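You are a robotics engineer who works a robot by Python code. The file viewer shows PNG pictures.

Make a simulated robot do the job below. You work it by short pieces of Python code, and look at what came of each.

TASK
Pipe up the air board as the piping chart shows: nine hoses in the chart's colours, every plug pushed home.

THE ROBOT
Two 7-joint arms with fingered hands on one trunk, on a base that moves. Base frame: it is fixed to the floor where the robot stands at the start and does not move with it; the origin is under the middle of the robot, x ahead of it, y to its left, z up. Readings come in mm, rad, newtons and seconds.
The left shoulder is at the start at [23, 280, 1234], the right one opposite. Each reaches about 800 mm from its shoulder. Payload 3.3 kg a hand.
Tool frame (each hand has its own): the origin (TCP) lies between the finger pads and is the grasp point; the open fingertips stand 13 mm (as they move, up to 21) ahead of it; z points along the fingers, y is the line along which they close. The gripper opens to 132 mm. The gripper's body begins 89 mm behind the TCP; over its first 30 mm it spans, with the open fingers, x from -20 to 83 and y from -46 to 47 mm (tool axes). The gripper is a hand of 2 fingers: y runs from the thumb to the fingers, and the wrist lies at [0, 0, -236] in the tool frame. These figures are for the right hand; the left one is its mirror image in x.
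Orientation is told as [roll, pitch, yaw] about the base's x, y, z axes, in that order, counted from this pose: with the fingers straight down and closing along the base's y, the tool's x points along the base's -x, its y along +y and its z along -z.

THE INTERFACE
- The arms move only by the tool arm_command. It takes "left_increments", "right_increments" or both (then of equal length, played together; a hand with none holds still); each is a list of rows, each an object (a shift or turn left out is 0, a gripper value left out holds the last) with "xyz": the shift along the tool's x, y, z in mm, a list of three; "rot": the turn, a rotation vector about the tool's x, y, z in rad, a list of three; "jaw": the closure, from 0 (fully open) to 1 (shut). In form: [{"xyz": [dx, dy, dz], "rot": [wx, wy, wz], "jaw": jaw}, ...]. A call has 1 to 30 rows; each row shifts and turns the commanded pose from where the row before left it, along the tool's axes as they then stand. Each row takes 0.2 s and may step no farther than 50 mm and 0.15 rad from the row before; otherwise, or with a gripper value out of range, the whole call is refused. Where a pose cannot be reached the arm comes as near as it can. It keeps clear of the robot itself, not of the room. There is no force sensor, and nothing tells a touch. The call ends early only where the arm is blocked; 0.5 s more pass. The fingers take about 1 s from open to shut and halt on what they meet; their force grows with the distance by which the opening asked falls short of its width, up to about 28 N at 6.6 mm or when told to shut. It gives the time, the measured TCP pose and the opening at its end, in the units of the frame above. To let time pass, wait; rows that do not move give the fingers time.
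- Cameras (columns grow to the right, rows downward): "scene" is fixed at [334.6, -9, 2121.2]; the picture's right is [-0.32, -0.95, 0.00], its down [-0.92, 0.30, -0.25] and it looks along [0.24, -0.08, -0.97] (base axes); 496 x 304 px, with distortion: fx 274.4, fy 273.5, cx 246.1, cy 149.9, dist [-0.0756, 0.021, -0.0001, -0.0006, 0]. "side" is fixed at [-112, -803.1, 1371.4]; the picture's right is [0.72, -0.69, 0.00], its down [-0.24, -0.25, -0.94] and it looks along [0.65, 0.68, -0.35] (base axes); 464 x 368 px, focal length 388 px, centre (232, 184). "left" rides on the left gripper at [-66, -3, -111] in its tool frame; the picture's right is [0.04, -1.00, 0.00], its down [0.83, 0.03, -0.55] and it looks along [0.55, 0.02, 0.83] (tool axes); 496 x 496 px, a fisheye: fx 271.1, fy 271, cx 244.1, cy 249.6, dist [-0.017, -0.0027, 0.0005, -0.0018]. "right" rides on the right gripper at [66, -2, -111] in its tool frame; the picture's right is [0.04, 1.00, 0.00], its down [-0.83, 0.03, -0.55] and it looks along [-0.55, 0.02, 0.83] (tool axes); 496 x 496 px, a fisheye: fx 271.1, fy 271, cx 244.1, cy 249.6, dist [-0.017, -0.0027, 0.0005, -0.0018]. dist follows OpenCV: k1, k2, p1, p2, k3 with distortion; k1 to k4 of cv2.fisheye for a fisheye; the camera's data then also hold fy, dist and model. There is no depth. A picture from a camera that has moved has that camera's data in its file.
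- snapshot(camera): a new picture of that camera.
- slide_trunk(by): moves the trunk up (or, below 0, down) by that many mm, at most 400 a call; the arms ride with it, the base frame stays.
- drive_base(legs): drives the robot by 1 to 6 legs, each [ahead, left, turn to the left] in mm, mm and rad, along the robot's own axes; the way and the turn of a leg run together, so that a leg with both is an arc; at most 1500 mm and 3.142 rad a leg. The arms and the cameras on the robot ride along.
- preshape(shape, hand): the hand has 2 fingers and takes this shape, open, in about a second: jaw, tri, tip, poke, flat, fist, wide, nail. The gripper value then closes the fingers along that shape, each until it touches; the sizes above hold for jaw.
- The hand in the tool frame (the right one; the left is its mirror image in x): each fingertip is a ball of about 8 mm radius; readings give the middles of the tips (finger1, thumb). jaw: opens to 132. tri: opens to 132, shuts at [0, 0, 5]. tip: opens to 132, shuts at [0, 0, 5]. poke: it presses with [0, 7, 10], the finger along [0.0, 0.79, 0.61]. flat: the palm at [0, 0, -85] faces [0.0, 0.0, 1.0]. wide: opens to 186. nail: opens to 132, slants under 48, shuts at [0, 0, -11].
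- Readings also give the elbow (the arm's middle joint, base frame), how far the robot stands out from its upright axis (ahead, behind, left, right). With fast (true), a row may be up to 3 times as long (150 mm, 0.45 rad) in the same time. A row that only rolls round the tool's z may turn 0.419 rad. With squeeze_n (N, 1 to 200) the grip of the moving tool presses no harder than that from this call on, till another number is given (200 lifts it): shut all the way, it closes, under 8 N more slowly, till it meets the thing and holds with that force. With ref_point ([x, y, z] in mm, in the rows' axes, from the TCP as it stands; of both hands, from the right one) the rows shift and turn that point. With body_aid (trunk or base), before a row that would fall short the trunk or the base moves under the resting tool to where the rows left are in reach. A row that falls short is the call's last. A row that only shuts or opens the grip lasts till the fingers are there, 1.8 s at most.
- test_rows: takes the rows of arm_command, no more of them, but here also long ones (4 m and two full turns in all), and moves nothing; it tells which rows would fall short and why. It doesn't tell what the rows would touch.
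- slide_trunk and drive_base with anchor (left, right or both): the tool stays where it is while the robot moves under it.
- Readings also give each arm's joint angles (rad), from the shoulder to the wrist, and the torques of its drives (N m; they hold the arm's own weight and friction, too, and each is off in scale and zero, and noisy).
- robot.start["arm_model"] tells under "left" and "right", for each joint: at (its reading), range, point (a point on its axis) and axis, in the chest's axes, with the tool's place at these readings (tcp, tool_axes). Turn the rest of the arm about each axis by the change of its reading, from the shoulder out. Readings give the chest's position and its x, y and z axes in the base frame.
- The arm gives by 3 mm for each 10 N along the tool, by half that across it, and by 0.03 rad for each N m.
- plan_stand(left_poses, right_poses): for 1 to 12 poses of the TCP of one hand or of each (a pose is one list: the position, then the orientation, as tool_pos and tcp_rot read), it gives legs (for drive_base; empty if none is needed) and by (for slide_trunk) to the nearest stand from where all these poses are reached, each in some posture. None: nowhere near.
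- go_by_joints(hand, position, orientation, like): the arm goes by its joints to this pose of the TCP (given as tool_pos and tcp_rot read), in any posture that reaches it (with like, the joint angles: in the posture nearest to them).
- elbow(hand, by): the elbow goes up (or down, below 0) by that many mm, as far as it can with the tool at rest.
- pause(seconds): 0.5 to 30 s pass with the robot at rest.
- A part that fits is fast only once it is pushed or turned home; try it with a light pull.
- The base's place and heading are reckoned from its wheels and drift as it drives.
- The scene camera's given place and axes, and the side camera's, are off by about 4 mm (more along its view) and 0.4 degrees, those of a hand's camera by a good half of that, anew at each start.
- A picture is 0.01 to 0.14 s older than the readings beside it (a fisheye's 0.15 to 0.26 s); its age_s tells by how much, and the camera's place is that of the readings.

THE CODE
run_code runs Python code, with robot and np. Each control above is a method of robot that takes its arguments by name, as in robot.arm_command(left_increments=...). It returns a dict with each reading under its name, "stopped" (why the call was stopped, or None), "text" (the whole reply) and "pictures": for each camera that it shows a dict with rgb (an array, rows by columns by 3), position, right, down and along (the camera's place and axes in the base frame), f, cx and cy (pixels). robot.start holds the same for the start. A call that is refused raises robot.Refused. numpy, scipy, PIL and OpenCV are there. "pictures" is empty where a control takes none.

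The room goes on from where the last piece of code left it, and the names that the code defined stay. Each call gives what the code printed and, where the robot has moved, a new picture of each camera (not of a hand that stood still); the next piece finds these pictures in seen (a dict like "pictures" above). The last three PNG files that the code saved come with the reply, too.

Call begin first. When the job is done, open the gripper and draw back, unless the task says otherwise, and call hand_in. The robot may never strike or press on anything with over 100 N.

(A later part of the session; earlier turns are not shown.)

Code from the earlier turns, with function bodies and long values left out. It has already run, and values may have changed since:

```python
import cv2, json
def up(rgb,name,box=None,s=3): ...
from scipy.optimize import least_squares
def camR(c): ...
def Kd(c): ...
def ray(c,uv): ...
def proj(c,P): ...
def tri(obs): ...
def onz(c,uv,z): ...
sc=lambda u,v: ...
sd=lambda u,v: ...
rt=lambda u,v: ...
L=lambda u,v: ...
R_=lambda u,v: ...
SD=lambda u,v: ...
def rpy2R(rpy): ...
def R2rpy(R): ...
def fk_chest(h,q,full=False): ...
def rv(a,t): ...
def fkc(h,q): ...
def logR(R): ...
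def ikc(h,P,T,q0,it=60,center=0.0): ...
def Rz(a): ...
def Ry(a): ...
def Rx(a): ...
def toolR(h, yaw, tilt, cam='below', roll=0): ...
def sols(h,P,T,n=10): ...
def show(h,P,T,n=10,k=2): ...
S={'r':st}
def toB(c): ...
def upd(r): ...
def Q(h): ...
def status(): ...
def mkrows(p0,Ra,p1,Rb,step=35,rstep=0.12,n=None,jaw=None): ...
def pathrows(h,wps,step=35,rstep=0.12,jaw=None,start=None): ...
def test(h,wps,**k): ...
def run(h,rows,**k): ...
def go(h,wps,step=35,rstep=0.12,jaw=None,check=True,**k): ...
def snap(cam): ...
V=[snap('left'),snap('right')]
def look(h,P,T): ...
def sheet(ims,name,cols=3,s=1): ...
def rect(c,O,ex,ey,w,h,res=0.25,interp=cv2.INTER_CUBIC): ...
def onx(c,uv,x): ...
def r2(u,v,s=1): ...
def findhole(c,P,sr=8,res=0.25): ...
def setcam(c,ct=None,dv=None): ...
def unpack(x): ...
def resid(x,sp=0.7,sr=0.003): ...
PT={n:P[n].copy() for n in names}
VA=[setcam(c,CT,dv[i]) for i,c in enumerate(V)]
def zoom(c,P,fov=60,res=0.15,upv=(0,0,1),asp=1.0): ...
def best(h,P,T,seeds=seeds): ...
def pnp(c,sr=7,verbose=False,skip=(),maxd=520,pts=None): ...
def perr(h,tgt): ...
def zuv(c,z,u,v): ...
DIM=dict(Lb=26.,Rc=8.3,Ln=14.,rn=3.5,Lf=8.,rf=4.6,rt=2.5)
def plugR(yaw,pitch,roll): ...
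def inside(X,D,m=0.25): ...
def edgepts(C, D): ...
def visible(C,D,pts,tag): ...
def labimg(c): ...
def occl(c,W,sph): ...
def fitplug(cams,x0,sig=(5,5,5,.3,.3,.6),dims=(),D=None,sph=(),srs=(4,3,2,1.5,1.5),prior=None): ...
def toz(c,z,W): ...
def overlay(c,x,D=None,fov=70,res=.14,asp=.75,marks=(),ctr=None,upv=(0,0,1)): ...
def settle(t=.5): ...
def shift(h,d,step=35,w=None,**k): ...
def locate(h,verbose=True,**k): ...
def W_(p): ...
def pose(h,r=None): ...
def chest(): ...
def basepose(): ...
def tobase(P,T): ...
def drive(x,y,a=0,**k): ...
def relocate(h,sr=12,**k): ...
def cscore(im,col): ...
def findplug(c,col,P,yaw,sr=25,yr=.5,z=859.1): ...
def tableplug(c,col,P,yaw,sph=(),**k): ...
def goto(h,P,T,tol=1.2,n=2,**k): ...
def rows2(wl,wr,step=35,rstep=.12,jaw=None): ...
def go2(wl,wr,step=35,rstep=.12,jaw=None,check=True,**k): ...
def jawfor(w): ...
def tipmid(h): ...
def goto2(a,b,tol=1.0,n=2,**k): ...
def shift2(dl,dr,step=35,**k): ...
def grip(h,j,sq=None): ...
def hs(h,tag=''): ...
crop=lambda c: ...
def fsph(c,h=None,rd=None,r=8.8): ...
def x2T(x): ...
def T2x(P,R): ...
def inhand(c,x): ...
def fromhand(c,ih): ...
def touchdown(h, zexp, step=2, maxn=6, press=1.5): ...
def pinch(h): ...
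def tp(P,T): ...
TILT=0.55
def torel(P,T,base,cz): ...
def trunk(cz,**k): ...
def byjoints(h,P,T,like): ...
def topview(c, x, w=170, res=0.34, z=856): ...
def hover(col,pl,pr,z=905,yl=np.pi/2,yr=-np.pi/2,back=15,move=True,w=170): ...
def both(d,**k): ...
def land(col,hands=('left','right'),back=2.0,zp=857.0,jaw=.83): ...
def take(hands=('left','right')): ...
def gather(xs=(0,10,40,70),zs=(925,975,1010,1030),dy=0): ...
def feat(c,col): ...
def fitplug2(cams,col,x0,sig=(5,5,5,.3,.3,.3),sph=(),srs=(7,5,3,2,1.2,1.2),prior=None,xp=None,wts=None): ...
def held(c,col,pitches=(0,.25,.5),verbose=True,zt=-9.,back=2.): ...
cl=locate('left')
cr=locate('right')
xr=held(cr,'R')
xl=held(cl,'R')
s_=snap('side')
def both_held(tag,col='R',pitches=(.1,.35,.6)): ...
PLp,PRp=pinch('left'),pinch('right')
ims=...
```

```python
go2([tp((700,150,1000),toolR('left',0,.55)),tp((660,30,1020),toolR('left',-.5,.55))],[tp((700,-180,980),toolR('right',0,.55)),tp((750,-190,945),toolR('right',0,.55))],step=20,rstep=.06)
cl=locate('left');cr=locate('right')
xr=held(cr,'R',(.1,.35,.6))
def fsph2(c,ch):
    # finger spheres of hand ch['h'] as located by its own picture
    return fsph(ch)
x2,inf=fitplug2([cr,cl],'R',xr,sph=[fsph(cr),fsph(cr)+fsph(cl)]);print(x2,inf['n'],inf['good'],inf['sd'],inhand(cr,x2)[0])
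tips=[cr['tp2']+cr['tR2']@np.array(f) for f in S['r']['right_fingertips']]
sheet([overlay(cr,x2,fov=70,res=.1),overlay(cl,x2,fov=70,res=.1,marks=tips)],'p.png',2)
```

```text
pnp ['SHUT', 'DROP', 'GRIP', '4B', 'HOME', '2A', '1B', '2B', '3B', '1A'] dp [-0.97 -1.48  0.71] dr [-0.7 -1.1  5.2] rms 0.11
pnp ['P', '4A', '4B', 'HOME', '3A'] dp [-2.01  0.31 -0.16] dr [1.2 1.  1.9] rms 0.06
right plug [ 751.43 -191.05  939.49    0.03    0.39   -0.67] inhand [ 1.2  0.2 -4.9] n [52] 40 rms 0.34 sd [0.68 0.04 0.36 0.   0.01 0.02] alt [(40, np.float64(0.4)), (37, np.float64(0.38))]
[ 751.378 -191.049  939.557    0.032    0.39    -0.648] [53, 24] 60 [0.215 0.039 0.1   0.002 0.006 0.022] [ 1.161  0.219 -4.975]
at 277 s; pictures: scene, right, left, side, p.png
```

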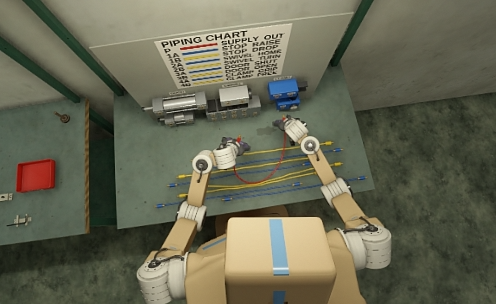

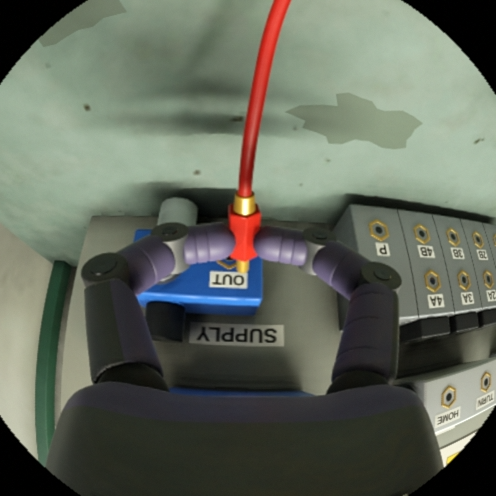

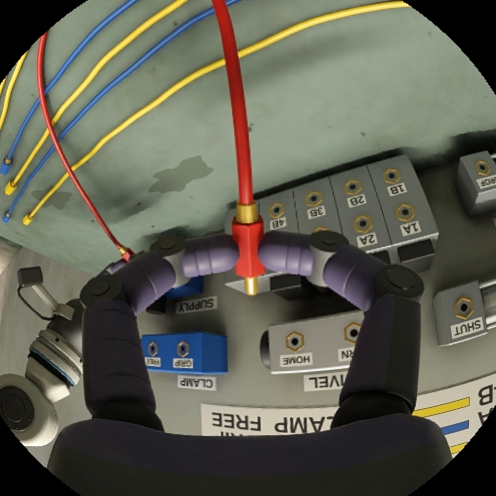

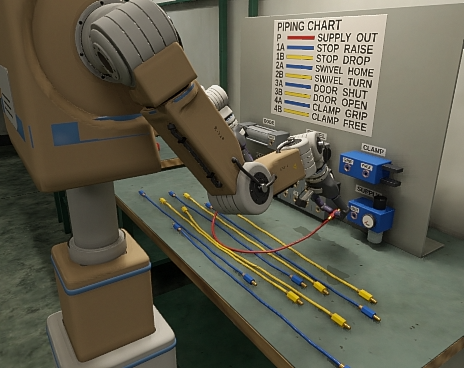

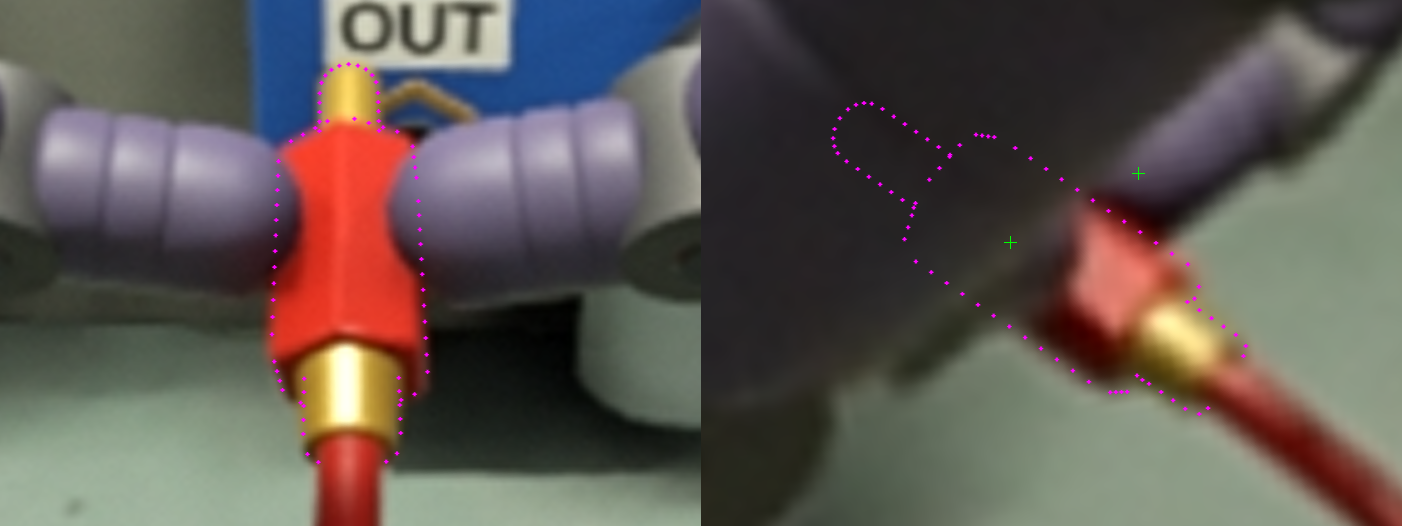

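```python
def one(h,col,tag='',pitches=(-.05,.15,.35),zt=-5,**k):
    c=locate(h,verbose=False);x=held(c,col,pitches,verbose=False,zt=zt,**k);tl=np.arcsin(np.hypot(*c['tR'][:2,2]))
    print(tag,h,'pinch',pinch(h).round(1),'tilt %.2f'%tl,'plug',x.round(2),'inhand',inhand(c,x)[0].round(1),'w',S['r'][h+'_gripper_width'],'ports',c['nob']);return c,x
go2([tp((715,70,1000),toolR('left',-.25,.55))],[tp((775,-195,895),toolR('right',0,.58))],step=15,rstep=.06)
ims=[]
for z in (880,872,867):
    go('right',[tp((775,-195,z),toolR('right',0,.58))],step=4,check=False)
    c,x=one('right','R',z);ims.append(overlay(c,x,fov=50,res=.125,asp=1))
sheet(ims,'p.png',3)
```

```text
880 right pinch [ 776.8 -194.7  879. ] tilt 0.58 plug [ 781.11 -194.73  872.61    0.02    0.41    0.42] inhand [ 0.2  0.3 -3.1] w 6.9 ports 4
872 right pinch [ 776.1 -196.3  871.5] tilt 0.58 plug [ 776.01 -196.05  866.16   -0.01    0.32   -0.55] inhand [ 2.4  0.2 -4.8] w 6.9 ports 4
867 right pinch [ 774.  -194.8  868.5] tilt 0.58 plug [ 775.44 -194.65  861.92    0.      0.2    -0.36] inhand [ 2.5  0.5 -4.7] w 6.8 ports 3
at 283 s; pictures: scene, right, left, side, p.png
```

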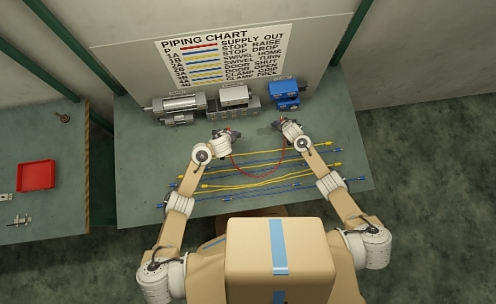

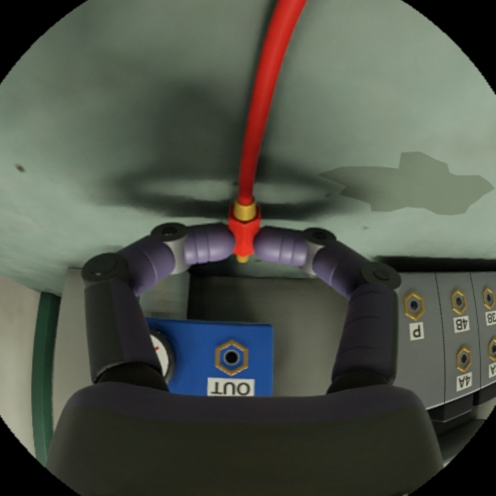

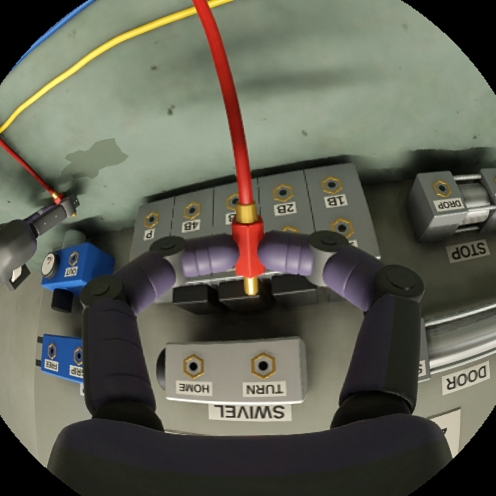

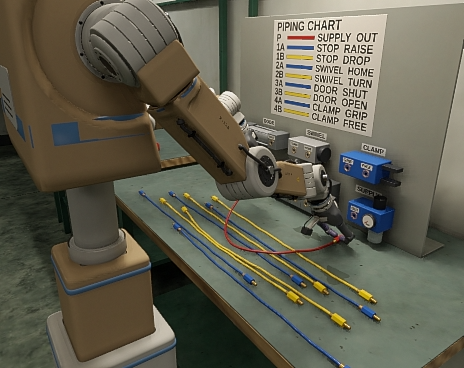

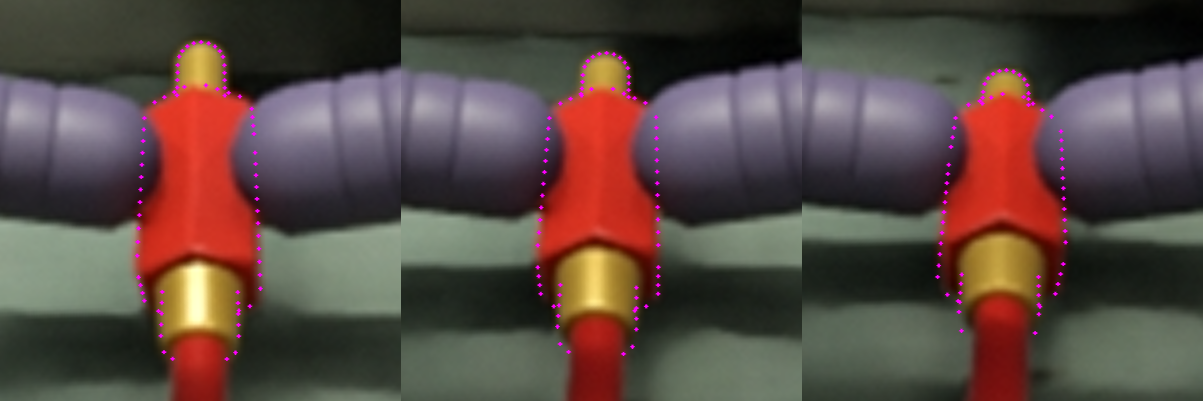

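```python
ims=[]
shift('right',[0,0,-3],3);c,x=one('right','R','down');ims.append(overlay(c,x,fov=50,res=.125,asp=1))
for z in (895,927):
    go('right',[tp((775,-198,z),toolR('right',0,.55))],step=6,check=False)
    c,x=one('right','R',z);ims.append(overlay(c,x,fov=50,res=.125,asp=1))
sheet(ims,'p.png',3)
```

```text
down right pinch [ 775.3 -195.4  866.8] tilt 0.58 plug [ 776.97 -194.42  860.54    0.02    0.08   -0.38] inhand [ 2.3  0.6 -4.6] w 6.9 ports 3
895 right pinch [ 774.3 -198.6  892.5] tilt 0.55 plug [ 777.42 -197.67  883.86   -0.01    0.13    0.46] inhand [ 0.7  0.4 -1.7] w 6.8 ports 4
927 right pinch [ 775.5 -197.6  927. ] tilt 0.55 plug [ 775.96 -197.43  919.99    0.      0.11   -0.38] inhand [ 2.2  0.7 -4. ] w 6.8 ports 4
at 289 s; pictures: scene, right, side, p.png
```

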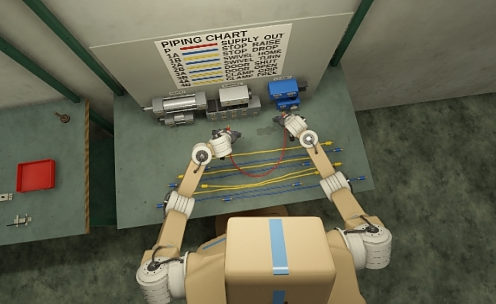

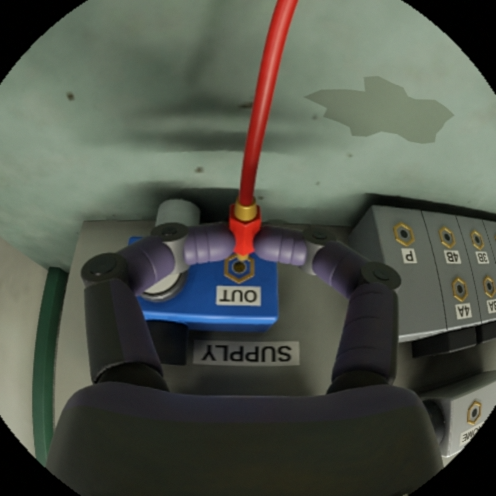

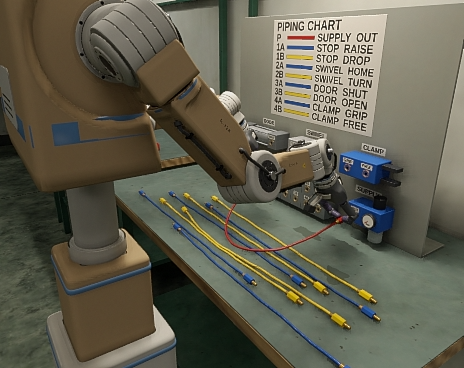

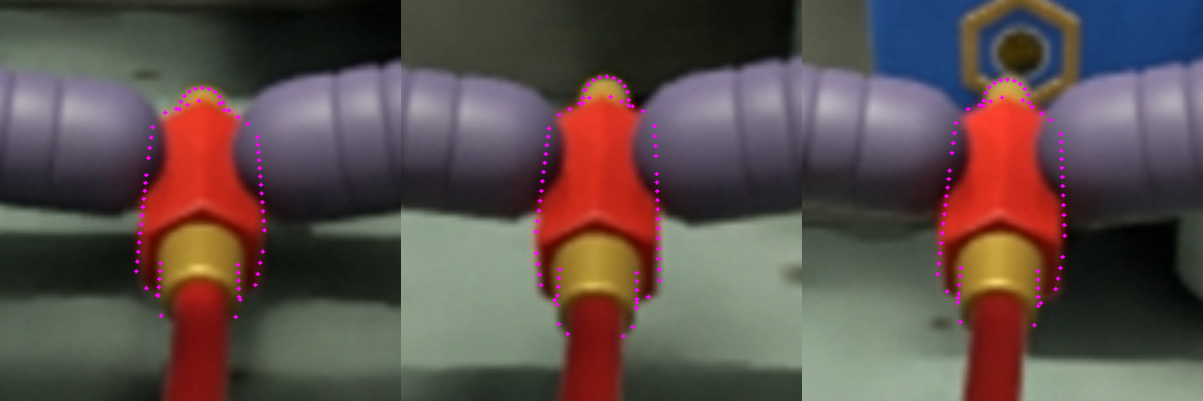

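```python
DIM.update(rf=5.0,rf2=4.3,Rc=8.1)
def edge3(C,D):
    H=D['Lb']/2;o=[]   # point,tangent,inner ref point,kind(0 body sil,1 brass sil,2 crease,3 brass on top of body)
    a=np.arange(7)*np.pi/3;Vx=np.c_[np.zeros(7),D['Rc']*np.cos(a),D['Rc']*np.sin(a)];ex=np.array([1.,0,0]);z3=np.zeros(3)
    an=a[:6]+np.pi/6;fv=(C[1]*np.cos(an)+C[2]*np.sin(an))>D['Rc']*.866;ev={1:C[0]>H,-1:C[0]<-H}
    for i in range(6):
        k=int(fv[i])+int(fv[i-1])
        for s in np.linspace(-.88,.88,12): o.append((Vx[i]+ex*s*H,ex,ex*s*H,[-1,0,2][k]))
        for sg in(1,-1):
            k=int(fv[i])+int(ev[sg])
            for s in(.2,.4,.6,.8): o.append((Vx[i]*(1-s)+Vx[i+1]*s+ex*sg*H,(Vx[i+1]-Vx[i])/D['Rc'],z3,[-1,0,2][k]))
    rc=np.hypot(C[1],C[2]);ph=np.arctan2(C[2],C[1]);rad=lambda t:np.array([0,np.cos(t),np.sin(t)]);tan=lambda t:np.array([0,-np.sin(t),np.cos(t)])
    for sg in(1,-1):
        for x in np.linspace(H+1,H+D['Ln']-D['rt']-.3,8): o.append((ex*x+D['rn']*rad(ph+sg*np.arccos(D['rn']/rc)),ex,ex*x,1))
        sl=(D['rf']-D['rf2'])/D['Lf']
        for s in np.linspace(.15,.85,5):
            x=-H-s*D['Lf'];r=D['rf']-sl*s*D['Lf'];t=ph+sg*np.arccos(np.clip((r+sl*(C[0]-x))/rc,-1,1));o.append((ex*x+r*rad(t),ex+sl*rad(t),ex*x,1))
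    T=np.array([H+D['Ln']-D['rt'],0,0]);v=C-T;v/=np.linalg.norm(v);e1=ex-v*v[0];e1/=np.linalg.norm(e1);e2=np.cross(v,e1)
    for t in np.linspace(-1.2,1.2,9):
        n=e1*np.cos(t)+e2*np.sin(t);nr=n*np.array([0,1,1]);nr=nr/max(np.linalg.norm(nr),.15);o.append((T+nr*(D['rn']-D['rt'])+n*D['rt'],np.cross(v,n),T,1))
    for t in np.linspace(-1.2,1.2,9): o.append((-ex*H+D['rf']*rad(ph+t),tan(ph+t),-ex*(H+5),3 if ev[-1] else -1))
    for t in np.linspace(-1.1,1.1,7): o.append((-ex*(H+D['Lf'])+3.05*rad(ph+t),tan(ph+t),-ex*(H+D['Lf']-6)+3*rad(ph),3 if C[0]<-H-D['Lf']-30 else -1))
    for t in np.linspace(1.6,2.3,3):
        for sg in(1,-1): o.append((-ex*(H+D['Lf'])+D['rf2']*rad(ph+sg*t),tan(ph+sg*t),-ex*(H+D['Lf']-1),1 if C[0]<-H-D['Lf'] else -1))
    return [np.array([q[i] for q in o]) for i in range(4)]
def vis3(C,D,p,kind):
    d=C-p;d/=np.linalg.norm(d,axis=1)[:,None];X=p[:,None,:]+d[:,None,:]*np.linspace(1.2,50,60)[None,:,None]
    Di=dict(D);Di['rf']=D['rf2']+.2
    return (kind>=0)&~inside(X,Di).any(1)
def fit3(cams,col,x0,sig=(5,5,5,.3,.3,.3),sph=None,srs=(6,4,2.5,1.4,1.2,1.2),prior=None,xp=None,dims=(),wts=None):
    x=np.r_[x0,[DIM[k] for k in dims]].astype(float);xp=x.copy() if xp is None else xp;sg=np.r_[sig,[1.]*len(dims)];sph=sph or [[]]*len(cams);wts=wts or [1]*len(cams)
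    for sr in srs:
        M=[];D=dict(DIM);D.update(zip(dims,x[6:]));R=plugR(*x[3:6])
        for ci,c in enumerate(cams):
            C=R.T@(c['position']-x[:3]);p,tg,ref,kind=edge3(C,D);W=x[:3]+p@R.T
            ok=vis3(C,D,p,kind)&occl(c,W,sph[ci]);nv=ok.sum()
            uv=proj(c,W);t=proj(c,W+tg@R.T*.3)-uv;t/=np.linalg.norm(t,axis=1)[:,None]+1e-9;n=np.c_[-t[:,1],t[:,0]]
            n*=np.sign(((uv-proj(c,x[:3]+ref@R.T))*n).sum(1)+1e-9)[:,None]
            dist=np.linalg.norm(C);rd=ray(c,uv+n*1.2*min(1.3,150/dist))@R;onplug=inside(C+rd[:,None,:]*(dist+np.linspace(-45,45,150))[None,:,None],D,0).any(1)
            k=min(1,max(.5,140/dist));s=np.arange(-sr*k-1.25,sr*k+1.26,.125)
            def prof(im):
                pr=0
                for o in(-.6,0,.6):
                    Gd=(uv[:,None,:]+t[:,None,:]*o+n[:,None,:]*s[None,:,None]).astype(np.float32);pr=pr+cv2.remap(im,Gd[...,0],Gd[...,1],cv2.INTER_CUBIC)/3
                return pr
            F=prof(feat(c,col));F=np.where((kind==0)[:,None],F[...,0],F[...,1]);g=F[:,:-16]-F[:,16:];ss=s[8:-8]
            soft=(kind==2)|((col=='Y')&(onplug|(kind==3)))
            Lb_=prof(labimg(c));g2=np.linalg.norm(Lb_[:,14:-2]-Lb_[:,2:-14],axis=2)
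            if sr<1.5: g=np.where(soft[:,None],np.where(g2>3.5,g2/14,0),g2/30*np.clip(g*3,0,1).max(1)[:,None])
            elif sr<3: g=np.where(soft[:,None],np.where(g2>5,g2/25,0),g)
            else: ok&=~soft
            j=(g*np.exp(-(ss/(sr*k*1.5))**2/2)).argmax(1);ar=np.arange(len(j))
            for _ in range(4):
                jl=np.clip(j-1,0,len(ss)-1);jr=np.clip(j+1,0,len(ss)-1);j=np.where(g[ar,jr]>g[ar,j],jr,np.where(g[ar,jl]>g[ar,j],jl,j))
            gm=g[ar,j];ok&=(j>0)&(j<len(ss)-1)&(gm>.22)
            M.append((ok,(uv+n*ss[j][:,None])[ok],n[ok],np.clip(gm/.7,0,1)[ok]*wts[ci],p[ok],C,nv))
        sc_=max(.3,sr*.2)
        def f(x):
            R=plugR(*x[3:6]);o=[]
            for c,m in zip(cams,M):
                if not m[0].any(): continue
                p=m[4]
                if dims: Dd=dict(DIM);Dd.update(zip(dims,x[6:]));p=edge3(m[5],Dd)[0][m[0]]
                o.append(((proj(c,x[:3]+p@R.T)-m[1])*m[2]).sum(1)*m[3]/sc_)
            return np.concatenate(o+[(x-xp)/sg]+([prior(x)] if prior else []))
        s_=least_squares(f,x,loss='cauchy' if sr<1.5 else 'soft_l1',x_scale=[1,1,1,.05,.05,.1]+[1]*len(dims),max_nfev=10);x=s_.x
    ns=[int(m[0].sum()) for m in M];n=sum(ns);cov=np.linalg.inv(s_.jac.T@s_.jac);w=np.concatenate([m[3] for m in M])
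    return x,dict(n=ns,nv=[int(m[6]) for m in M],sd=np.sqrt(np.diag(cov)),good=float((w*np.exp(-(s_.fun[:n]/np.maximum(w,.2))**2/3)).sum()),cov=cov)
def overlay(c,x,D=None,fov=70,res=.14,asp=.75,marks=(),ctr=None,upv=(0,0,1)):
    D=D or DIM;z=zoom(c,x[:3] if ctr is None else ctr,fov,res,upv,asp);im=z[0].copy();R=plugR(*x[3:6]);C=R.T@(c['position']-x[:3])
    p,t,ref,kind=edge3(C,D);ok=vis3(C,D,p,kind)
    for u in toz(c,z,x[:3]+p[ok]@R.T): cv2.circle(im,(int(u[0]*8),int(u[1]*8)),10,(0,255,255) if 1 else 0,-1,cv2.LINE_AA,3)
    for m in marks:
        u=toz(c,z,m)[0];cv2.drawMarker(im,(int(round(u[0])),int(round(u[1]))),(0,255,0),cv2.MARKER_CROSS,12,1)
    return im
dm=('Lb','Rc','Ln','rn','Lf','rf','rf2')
xa,inf=fit3([VA[i] for i in (2,4,5,6,7)],'B',np.r_[767.2,-109.8,859.5,-1.635,0,0],dims=dm);print(xa,inf['n'])
xa,inf=fit3([VA[12],VA[13]],'Y',np.r_[647.9,237.4,859,1.57,0,0],sig=(3,3,.3,.1,.05,.1),dims=dm);print(xa,inf['n'])
go2([tp((700,30,990),toolR('left',-.75,.55))],[tp((775,-198,927),toolR('right',0,.46))],step=20,rstep=.06)
cl=locate('left');cr=locate('right')
res=[]
for rl in(-.6,-.25,.1):
    xa,inf=fit3([cr,cl],'R',np.r_[776,-197.5,920,0,.02,rl],sph=[fsph(cr),fsph(cr)+fsph(cl)],dims=dm);print(xa.round(2),inf['n'],inf['nv'],round(inf['good']),inhand(cr,xa[:6])[0]);res.append((inf['good'],xa))
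xa=max(res,key=lambda a:a[0])[1];D1=dict(DIM);D1.update(zip(dm,xa[6:]))
sheet([overlay(cr,xa,D1,fov=60,res=.1),overlay(cl,xa,D1,fov=60,res=.1)],'p.png',2)
```

```text
[ 768.182 -109.619  858.744   -1.675    0.04     0.118   25.817    8.169   14.413    3.207    7.852    4.491    4.234] [77, 118, 122, 105, 101]
[648.04  237.558 857.562   1.563   0.018   0.034  26.574   8.069  14.217   3.188   7.749   5.122   4.024] [115, 103]
pnp ['4B', 'HOME', '2A', '1B', '2B', '3B', '1A'] dp [-1.79 -0.62  0.83] dr [-1.2 -0.9  6.7] rms 0.05
pnp ['OUT', 'P', '4A', '4B'] dp [-0.52  0.28 -0.86] dr [-1.2 -2.4 -0. ] rms 0.30
[ 777.47 -197.54  918.11    0.      0.14   -0.54   24.12    8.18   15.63    3.13    6.77    5.51    3.93] [72, 0] [89, 0] 44 [ 0.29   0.528 -0.216]
[ 777.6  -197.52  918.12    0.      0.14   -0.46   24.19    8.15   15.46    3.14    6.86    5.51    3.97] [73, 0] [89, 0] 45 [ 0.176  0.544 -0.174]
[ 775.89 -197.55  919.18    0.01   -0.06    0.09   31.42    7.44   21.99    3.26    8.28    5.15    3.31] [81, 0] [96, 10] 48 [ 1.237  0.529 -1.884]
at 292 s; pictures: scene, right, left, side, p.png
```

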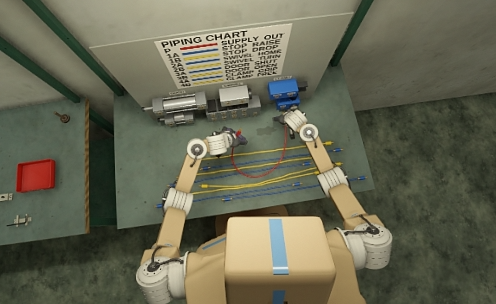

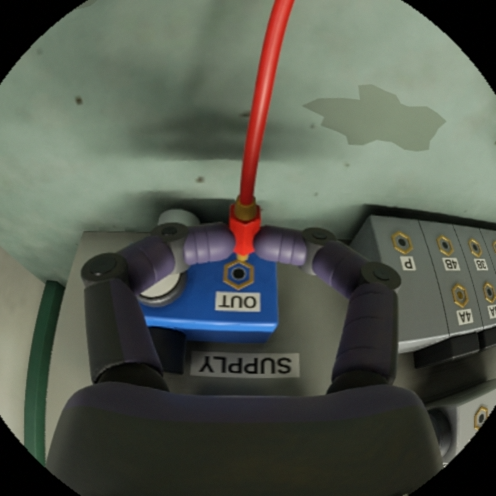

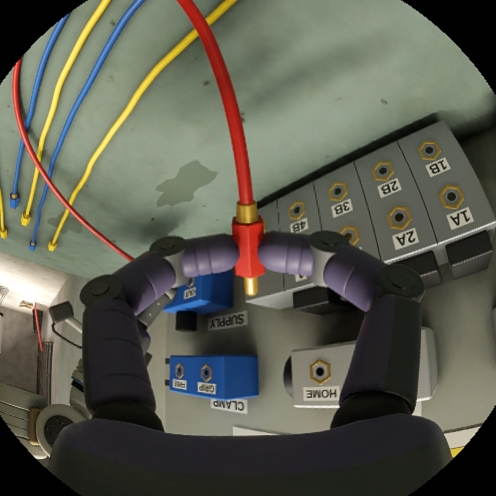

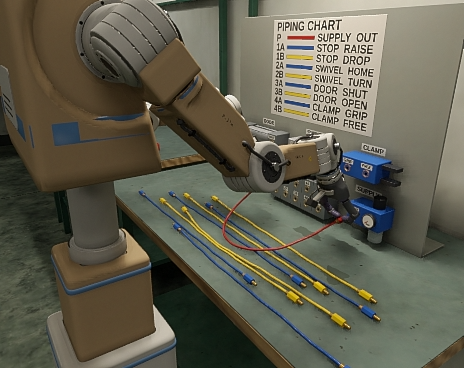

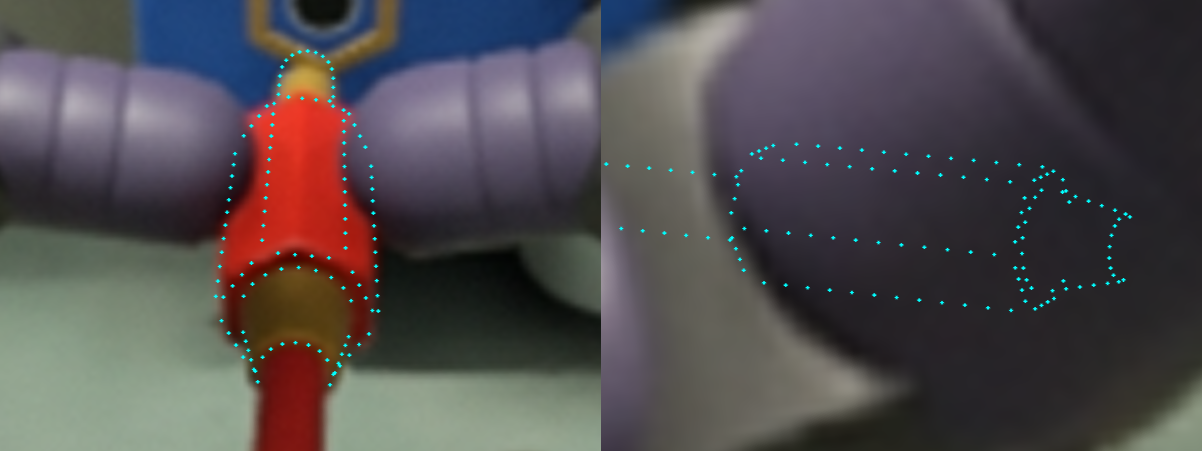

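```python
DIM.update(Lb=26.,Rc=8.1,Ln=14.2,rn=3.2,Lf=7.8,rf=5.2,rf2=4.1)
def vcam(h,P,T): return setcam(dict(V[0 if h=='left' else 1],h=h,tp=np.array(P,float),tR=T))
w=tp((700,20,1025),toolR('left',-.65,.85));print(proj(vcam('left',*w),[765,-198,920]))
go('left',[w],step=20,rstep=.06)
cl=locate('left');cr=locate('right',skip=('OUT',))
res=[]
for rl in(-.6,-.25,.1):
    xa,inf=fit3([cr,cl],'R',np.r_[776,-197.5,920,0,.06,rl],sph=[fsph(cr),fsph(cr)+fsph(cl)]);print(xa.round(2),inf['n'],inf['nv'],round(inf['good']),inhand(cr,xa[:6])[0]);res.append((inf['good'],xa))
xa=max(res,key=lambda a:a[0])[1]
sheet([overlay(cr,xa,fov=60,res=.1),overlay(cl,xa,fov=60,res=.1)],'p.png',2)
```

```text
[138.771 191.382]
pnp ['GRIP', '4A', '4B', 'HOME', '2A', '3A', '1B', '2B', '3B', '1A'] dp [-0.98 -1.37  1.38] dr [-1.9 -1.   7. ] rms 0.11
pnp ['P', '4A', '4B'] dp [-1.77 -0.77  0.33] dr [-3.2  0.2 -1.3] rms 0.12
[ 774.3  -198.59  921.37    0.      0.1    -0.53] [66, 57] [88, 70] 59 [ 1.01   0.441 -2.882]
[ 774.38 -198.49  920.51    0.      0.05   -0.47] [69, 53] [86, 68] 60 [ 1.313  0.547 -2.068]
[ 774.37 -198.5   920.51    0.      0.05    0.56] [69, 52] [86, 68] 60 [ 1.325  0.537 -2.073]
at 295 s; pictures: scene, left, side, p.png
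```

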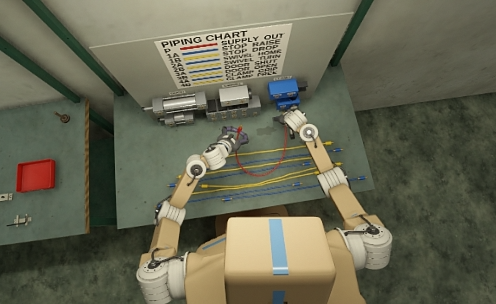

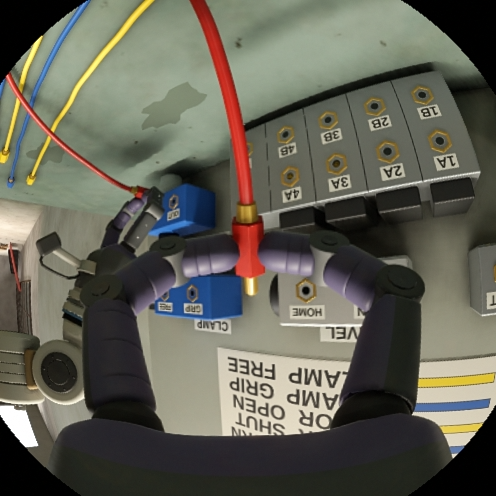

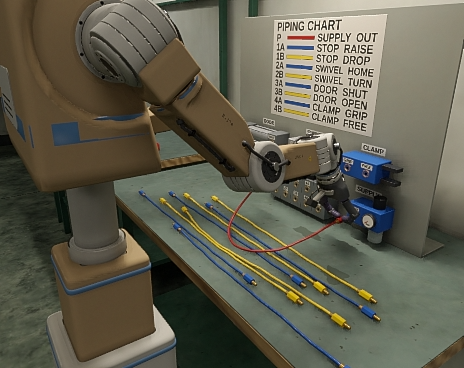

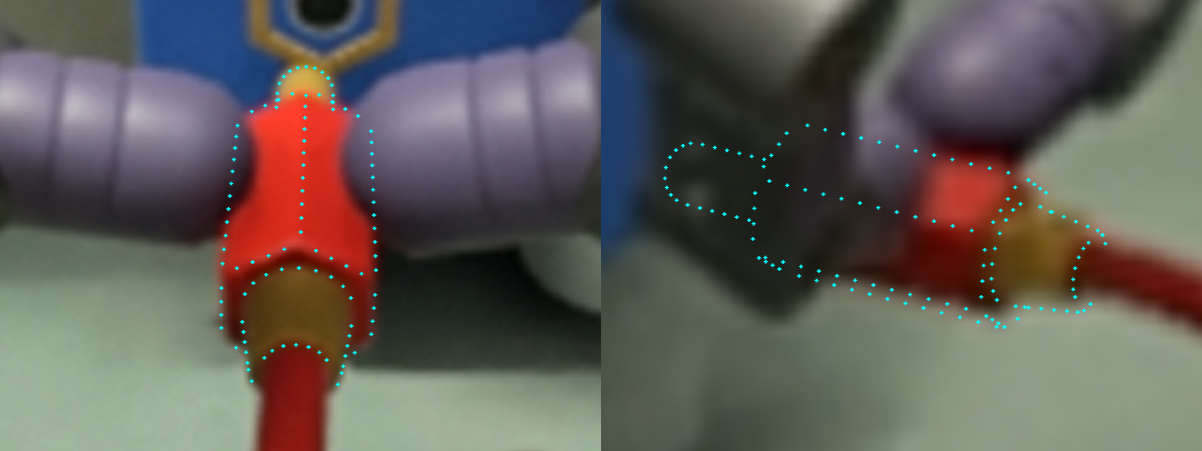

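```python
def tipof(x): return x[:3]+plugR(*x[3:6])[:,0]*(DIM['Lb']/2+DIM['Ln'])
IH={}
def meas(h,col,port,obs=True,rolls=None,skip=None,show=True,sig=(4,4,4,.2,.2,.3)):
    o='left' if h=='right' else 'right'
    c=locate(h,verbose=False,skip=(port,) if skip is None else skip);cams=[c];sph=[fsph(c)]
    if obs:
        co=locate(o,verbose=False,maxd=700,skip=(port,) if skip is None else skip);cams.append(co);sph.append(fsph(c)+fsph(co))
    x0=fromhand(c,IH[h]);res=[]
    for dp in(0,.06,-.06):
        xa,inf=fit3(cams,col,x0+np.array([0,0,0,0,dp,0]),sig=sig,sph=sph,srs=(4,2.5,1.4,1.2,1.2));res.append((inf['good'],xa,inf))
    res.sort(key=lambda a:-a[0]);g,x,inf=res[0];IH[h]=inhand(c,x);t=tipof(x)
    print(h,'tip-port',(t-PT[port]).round(1),'yaw %.2f pitch %.2f roll %.2f'%tuple(x[3:6]),'inhand',IH[h][0].round(1),'good %.0f'%g,inf['n'],'alt',[(round(a[0]),(tipof(a[1])-t).round(1).tolist()) for a in res[1:]],'ports',[k['nob'] for k in cams],'w',S['r'][h+'_gripper_width'],'tcp',c['tp2'].round(1))
    ims=[overlay(k,x,fov=64,res=.14,asp=.85,marks=[PT[port]],ctr=x[:3]+[6,0,0]) for k in cams]
    return x,cams,ims
IH['right']=inhand(cr,xa)
shift('right',PT['OUT']-[7,0,0]-tipof(xa),8)
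x,cams,ims=meas('right','R','OUT');sheet(ims,'p.png',2,1.3)
```

```text
right tip-port [-7.   0.3  0.2] yaw -0.00 pitch 0.06 roll 0.57 inhand [ 2.   0.5 -3.4] good 58 [71, 50] alt [(57, [-0.1, 0.0, 0.0]), (55, [-0.7, 0.0, 0.3])] ports [3, 10] w 6.8 tcp [ 792.1 -199.3  917.7]
at 296 s; pictures: scene, right, side, p.png
```

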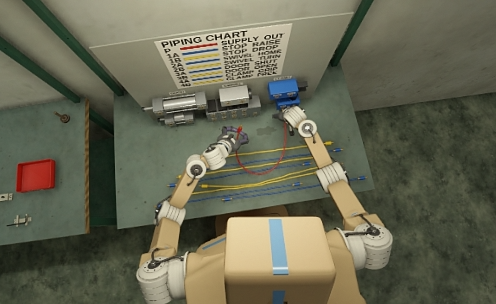

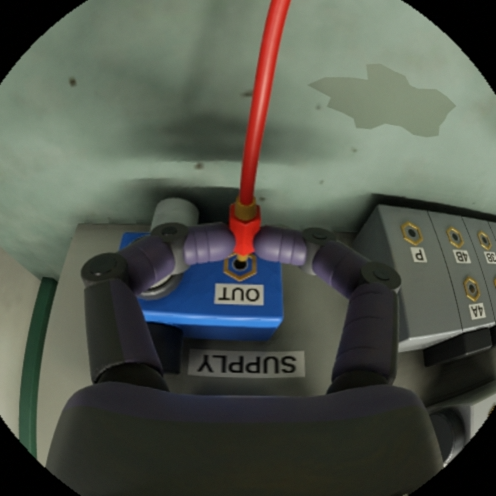

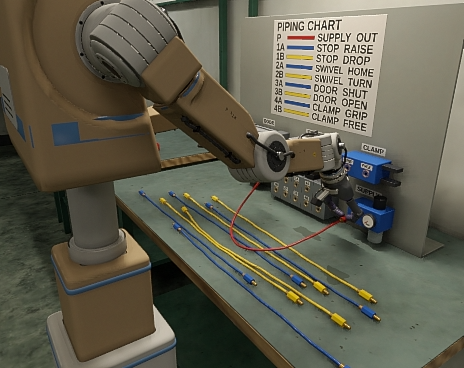

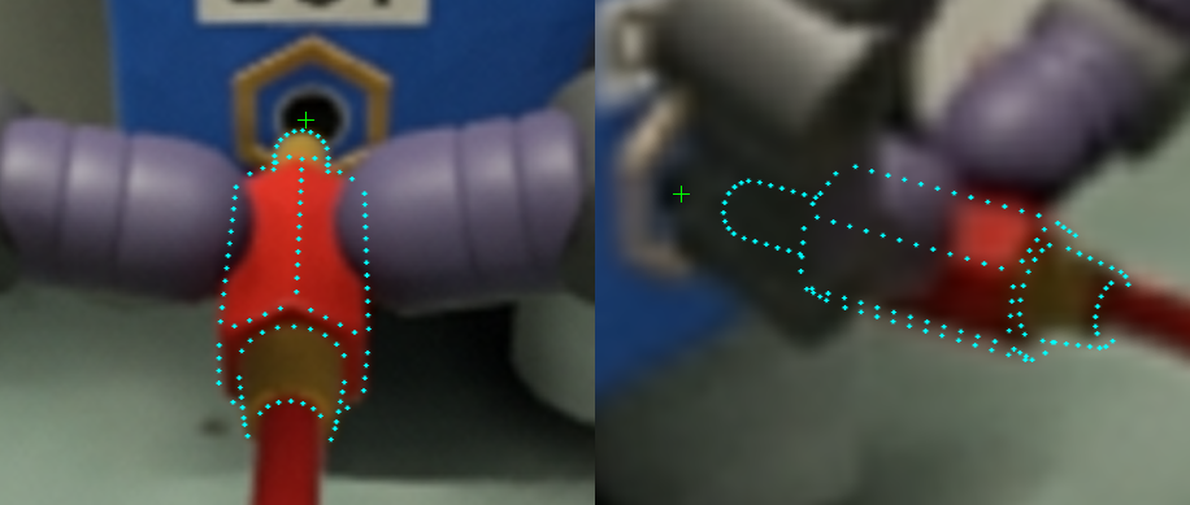

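```python
def dial(c,P):
    z=zoom(c,P,70,.2);g=z[0].astype(int);m=((g.min(2)>150)&(g.max(2)-g.min(2)<45)).astype(np.uint8)
    n,lab,stt,cen=cv2.connectedComponentsWithStats(m);i=1+stt[1:,4].argmax();pts=cv2.convexHull(cv2.findNonZero((lab==i).astype(np.uint8)));M=cv2.moments(pts)
    return zuv(c,z,M['m10']/M['m00'],M['m01']/M['m00']),z[0]
ob=[(VA[i],dial(VA[i],[815,-252,922])) for i in(1,2,3,7)]
print(tri([(c,d[0]) for c,d in ob]));sheet([d[1] for c,d in ob],'p.png',4)
```

```text
(array([ 813.634, -250.998,  927.549]), [0.19966680816723859, 0.1602242314285397, 0.07572452756528096, 0.17035598044496864])
at 296 s; pictures: p.png
```

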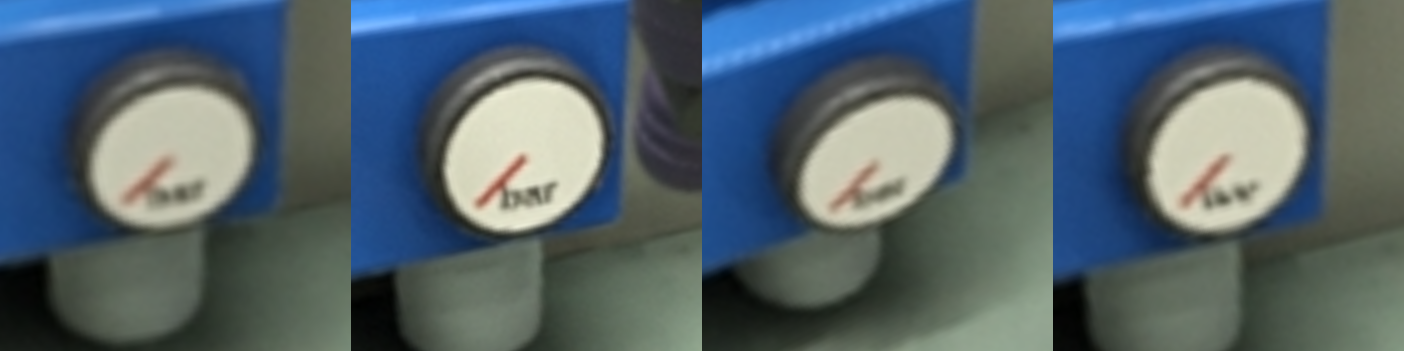

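```python
allims=[]
for d in ([4,-.8,0],[4,0,0],[4,0,0]):
    shift('right',d,2);x,cams,ims=meas('right','R','OUT');allims+=ims
sheet([allims[i] for i in(0,2,4,1,3,5)],'p.png',3)
```

```text
right tip-port [-3.9 -0.4  0.4] yaw 0.01 pitch 0.05 roll 0.48 inhand [ 2.4  0.4 -4.5] good 65 [68, 61] alt [(65, [-0.1, -0.0, 0.0]), (63, [0.0, -0.0, -0.1])] ports [3, 10] w 6.8 tcp [ 796.  -200.1  917.3]
right tip-port [ 0.2 -0.4  0.4] yaw -0.00 pitch 0.05 roll 0.47 inhand [ 2.5  0.2 -4.2] good 71 [79, 60] alt [(64, [-0.1, 0.2, 0.1]), (62, [-0.1, 0.1, 0.1])] ports [3, 10] w 6.9 tcp [ 800.  -199.7  917.6]
right tip-port [ 2.9 -0.2  1.1] yaw 0.03 pitch 0.10 roll 0.48 inhand [ 2.4  0.3 -3.7] good 71 [71, 61] alt [(71, [-0.1, -0.0, 0.0]), (71, [0.0, -0.0, -0.1])] ports [3, 10] w 6.1 tcp [ 802.5 -200.3  917.4]
at 302 s; pictures: scene, right, side, p.png
```

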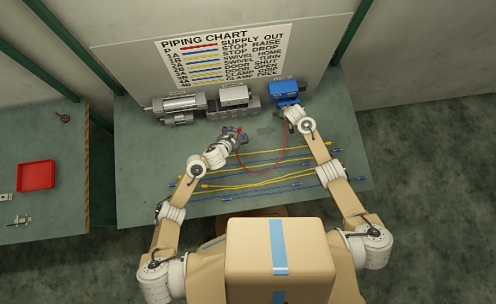

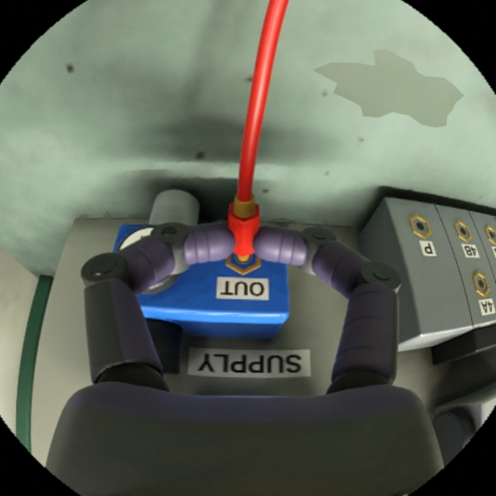

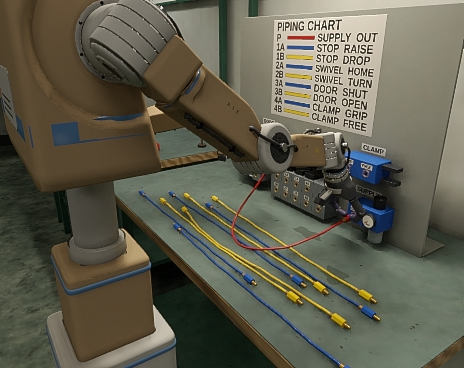

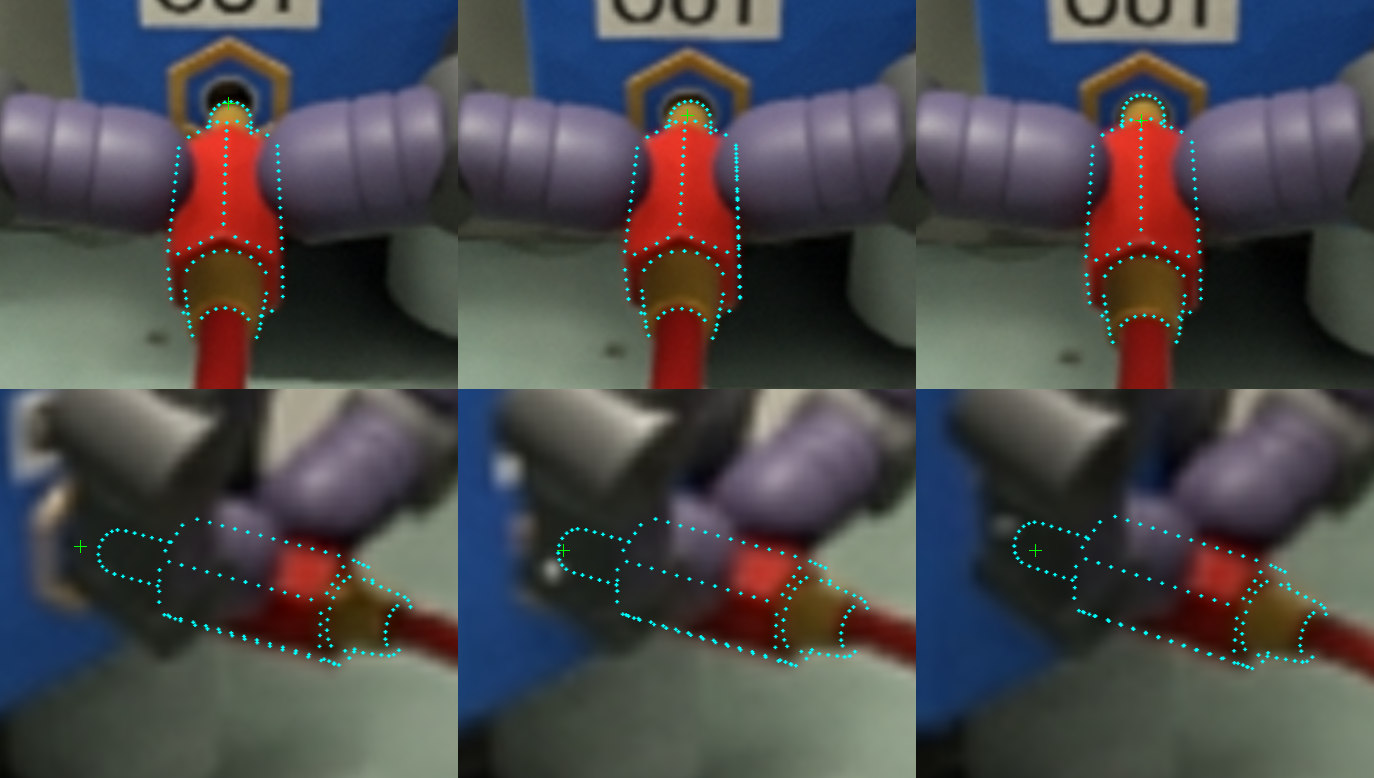

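```python
allims=[]
for d in ([2,0,1.8],[3,0,0],[3,0,0]):
    shift('right',d,2);x,cams,ims=meas('right','R','OUT');allims+=ims
sheet([allims[i] for i in(0,2,4,1,3,5)],'p.png',3)
```

```text
right tip-port [ 3.6 -0.3  0.2] yaw 0.04 pitch 0.07 roll 0.54 inhand [ 2.4  0.2 -3.4] good 61 [67, 61] alt [(60, [-0.1, 0.0, 0.2]), (59, [-0.1, 0.0, 0.1])] ports [3, 10] w 5.8 tcp [ 803.1 -200.7  917.5]
right tip-port [6.8 0.1 1.3] yaw 0.04 pitch 0.09 roll 0.56 inhand [ 2.5  0.1 -4.1] good 62 [58, 64] alt [(62, [0.0, 0.1, -0.1]), (61, [-0.1, 0.0, -0.1])] ports [3, 10] w 5.8 tcp [ 806.8 -200.   917.6]
right tip-port [6.9 0.5 1.5] yaw 0.04 pitch 0.09 roll 0.52 inhand [ 3.1  0.1 -5.2] good 61 [54, 69] alt [(61, [-0.2, 0.1, -0.0]), (53, [-0.0, -2.3, 3.0])] ports [2, 10] w 6.1 tcp [ 807.9 -199.6  917.1]
at 307 s; pictures: scene, right, side, p.png
```

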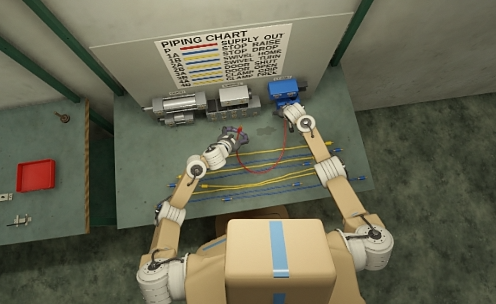

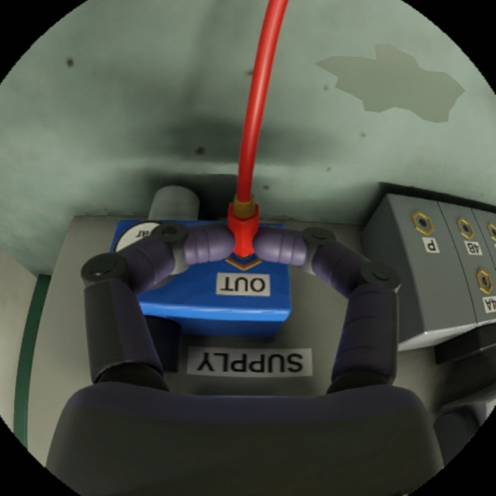

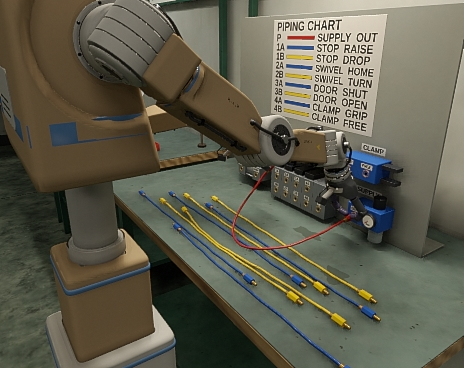

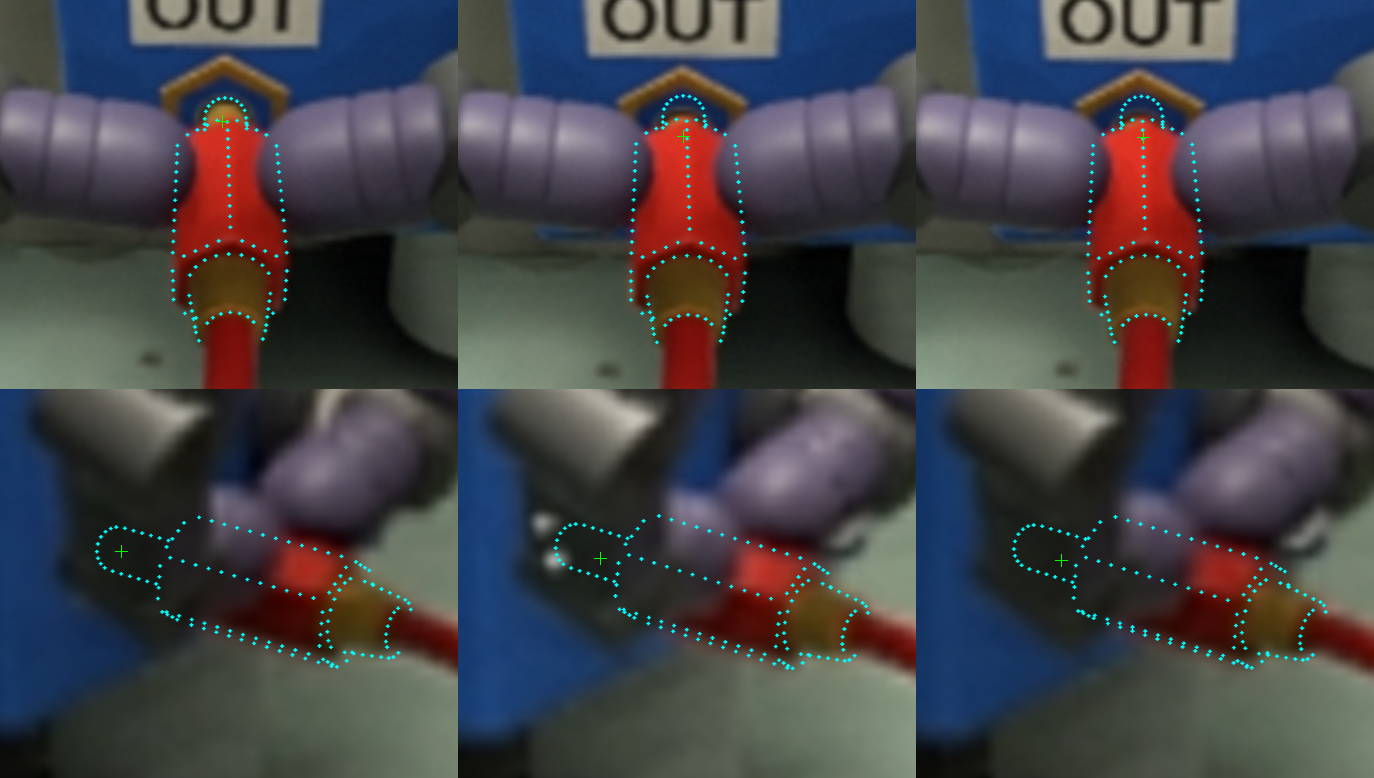

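```python
allims=[]
print(S['r']['right_joint torques'],pose('right')[0])
for d in ([0,0,-1.2],[2.5,0,0],[2.5,0,0]):
    shift('right',d,2);x,cams,ims=meas('right','R','OUT');allims+=ims;print(S['r']['right_joint torques'],pose('right')[0],pose('right')[1][:,2])
sheet([allims[i] for i in(0,2,4,1,3,5)],'p.png',3)
```

```text
[29.08, -0.3, 1.07, 5.81, 1.17, 2.13, -0.09] [ 808.071 -200.039  918.6  ]
right tip-port [7.6 0.8 1.5] yaw 0.05 pitch 0.10 roll 0.53 inhand [ 2.5  0.4 -4.2] good 64 [59, 68] alt [(63, [0.1, 0.1, -0.0]), (58, [-0.7, -0.2, 4.9])] ports [2, 10] w 5.9 tcp [ 807.6 -199.9  917.6]
[27.4, -0.79, 1.02, 5.43, 0.91, 1.96, -0.1] [ 808.169 -200.022  918.4  ] [ 0.433 -0.    -0.901]
right tip-port [ 7.8 -0.1  1.6] yaw 0.04 pitch 0.11 roll 0.54 inhand [ 4.3  0.3 -4.8] good 68 [57, 70] alt [(58, [-0.1, 0.1, 4.0]), (56, [-0.1, 0.4, 3.9])] ports [2, 10] w 6.4 tcp [ 809.7 -200.6  917.3]
[27.62, 0.45, 1.09, 5.24, 1.24, 2.15, -0.08] [ 809.966 -201.033  917.8  ] [ 0.433  0.001 -0.901]
right tip-port [ 8.4 -1.6  3.4] yaw -0.01 pitch 0.14 roll 0.53 inhand [ 6.7 -0.7 -7.2] good 60 [58, 63] alt [(58, [-0.1, -0.2, -0.0]), (55, [-0.0, -0.0, 0.2])] ports [2, 10] w 7.1 tcp [ 813.5 -199.8  917.5]
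[28.22, 0.4, 1.13, 5.34, 1.19, 2.16, -0.12] [ 813.089 -200.902  917.   ] [ 0.433  0.002 -0.901]
at 312 s; pictures: scene, right, side, p.png
```

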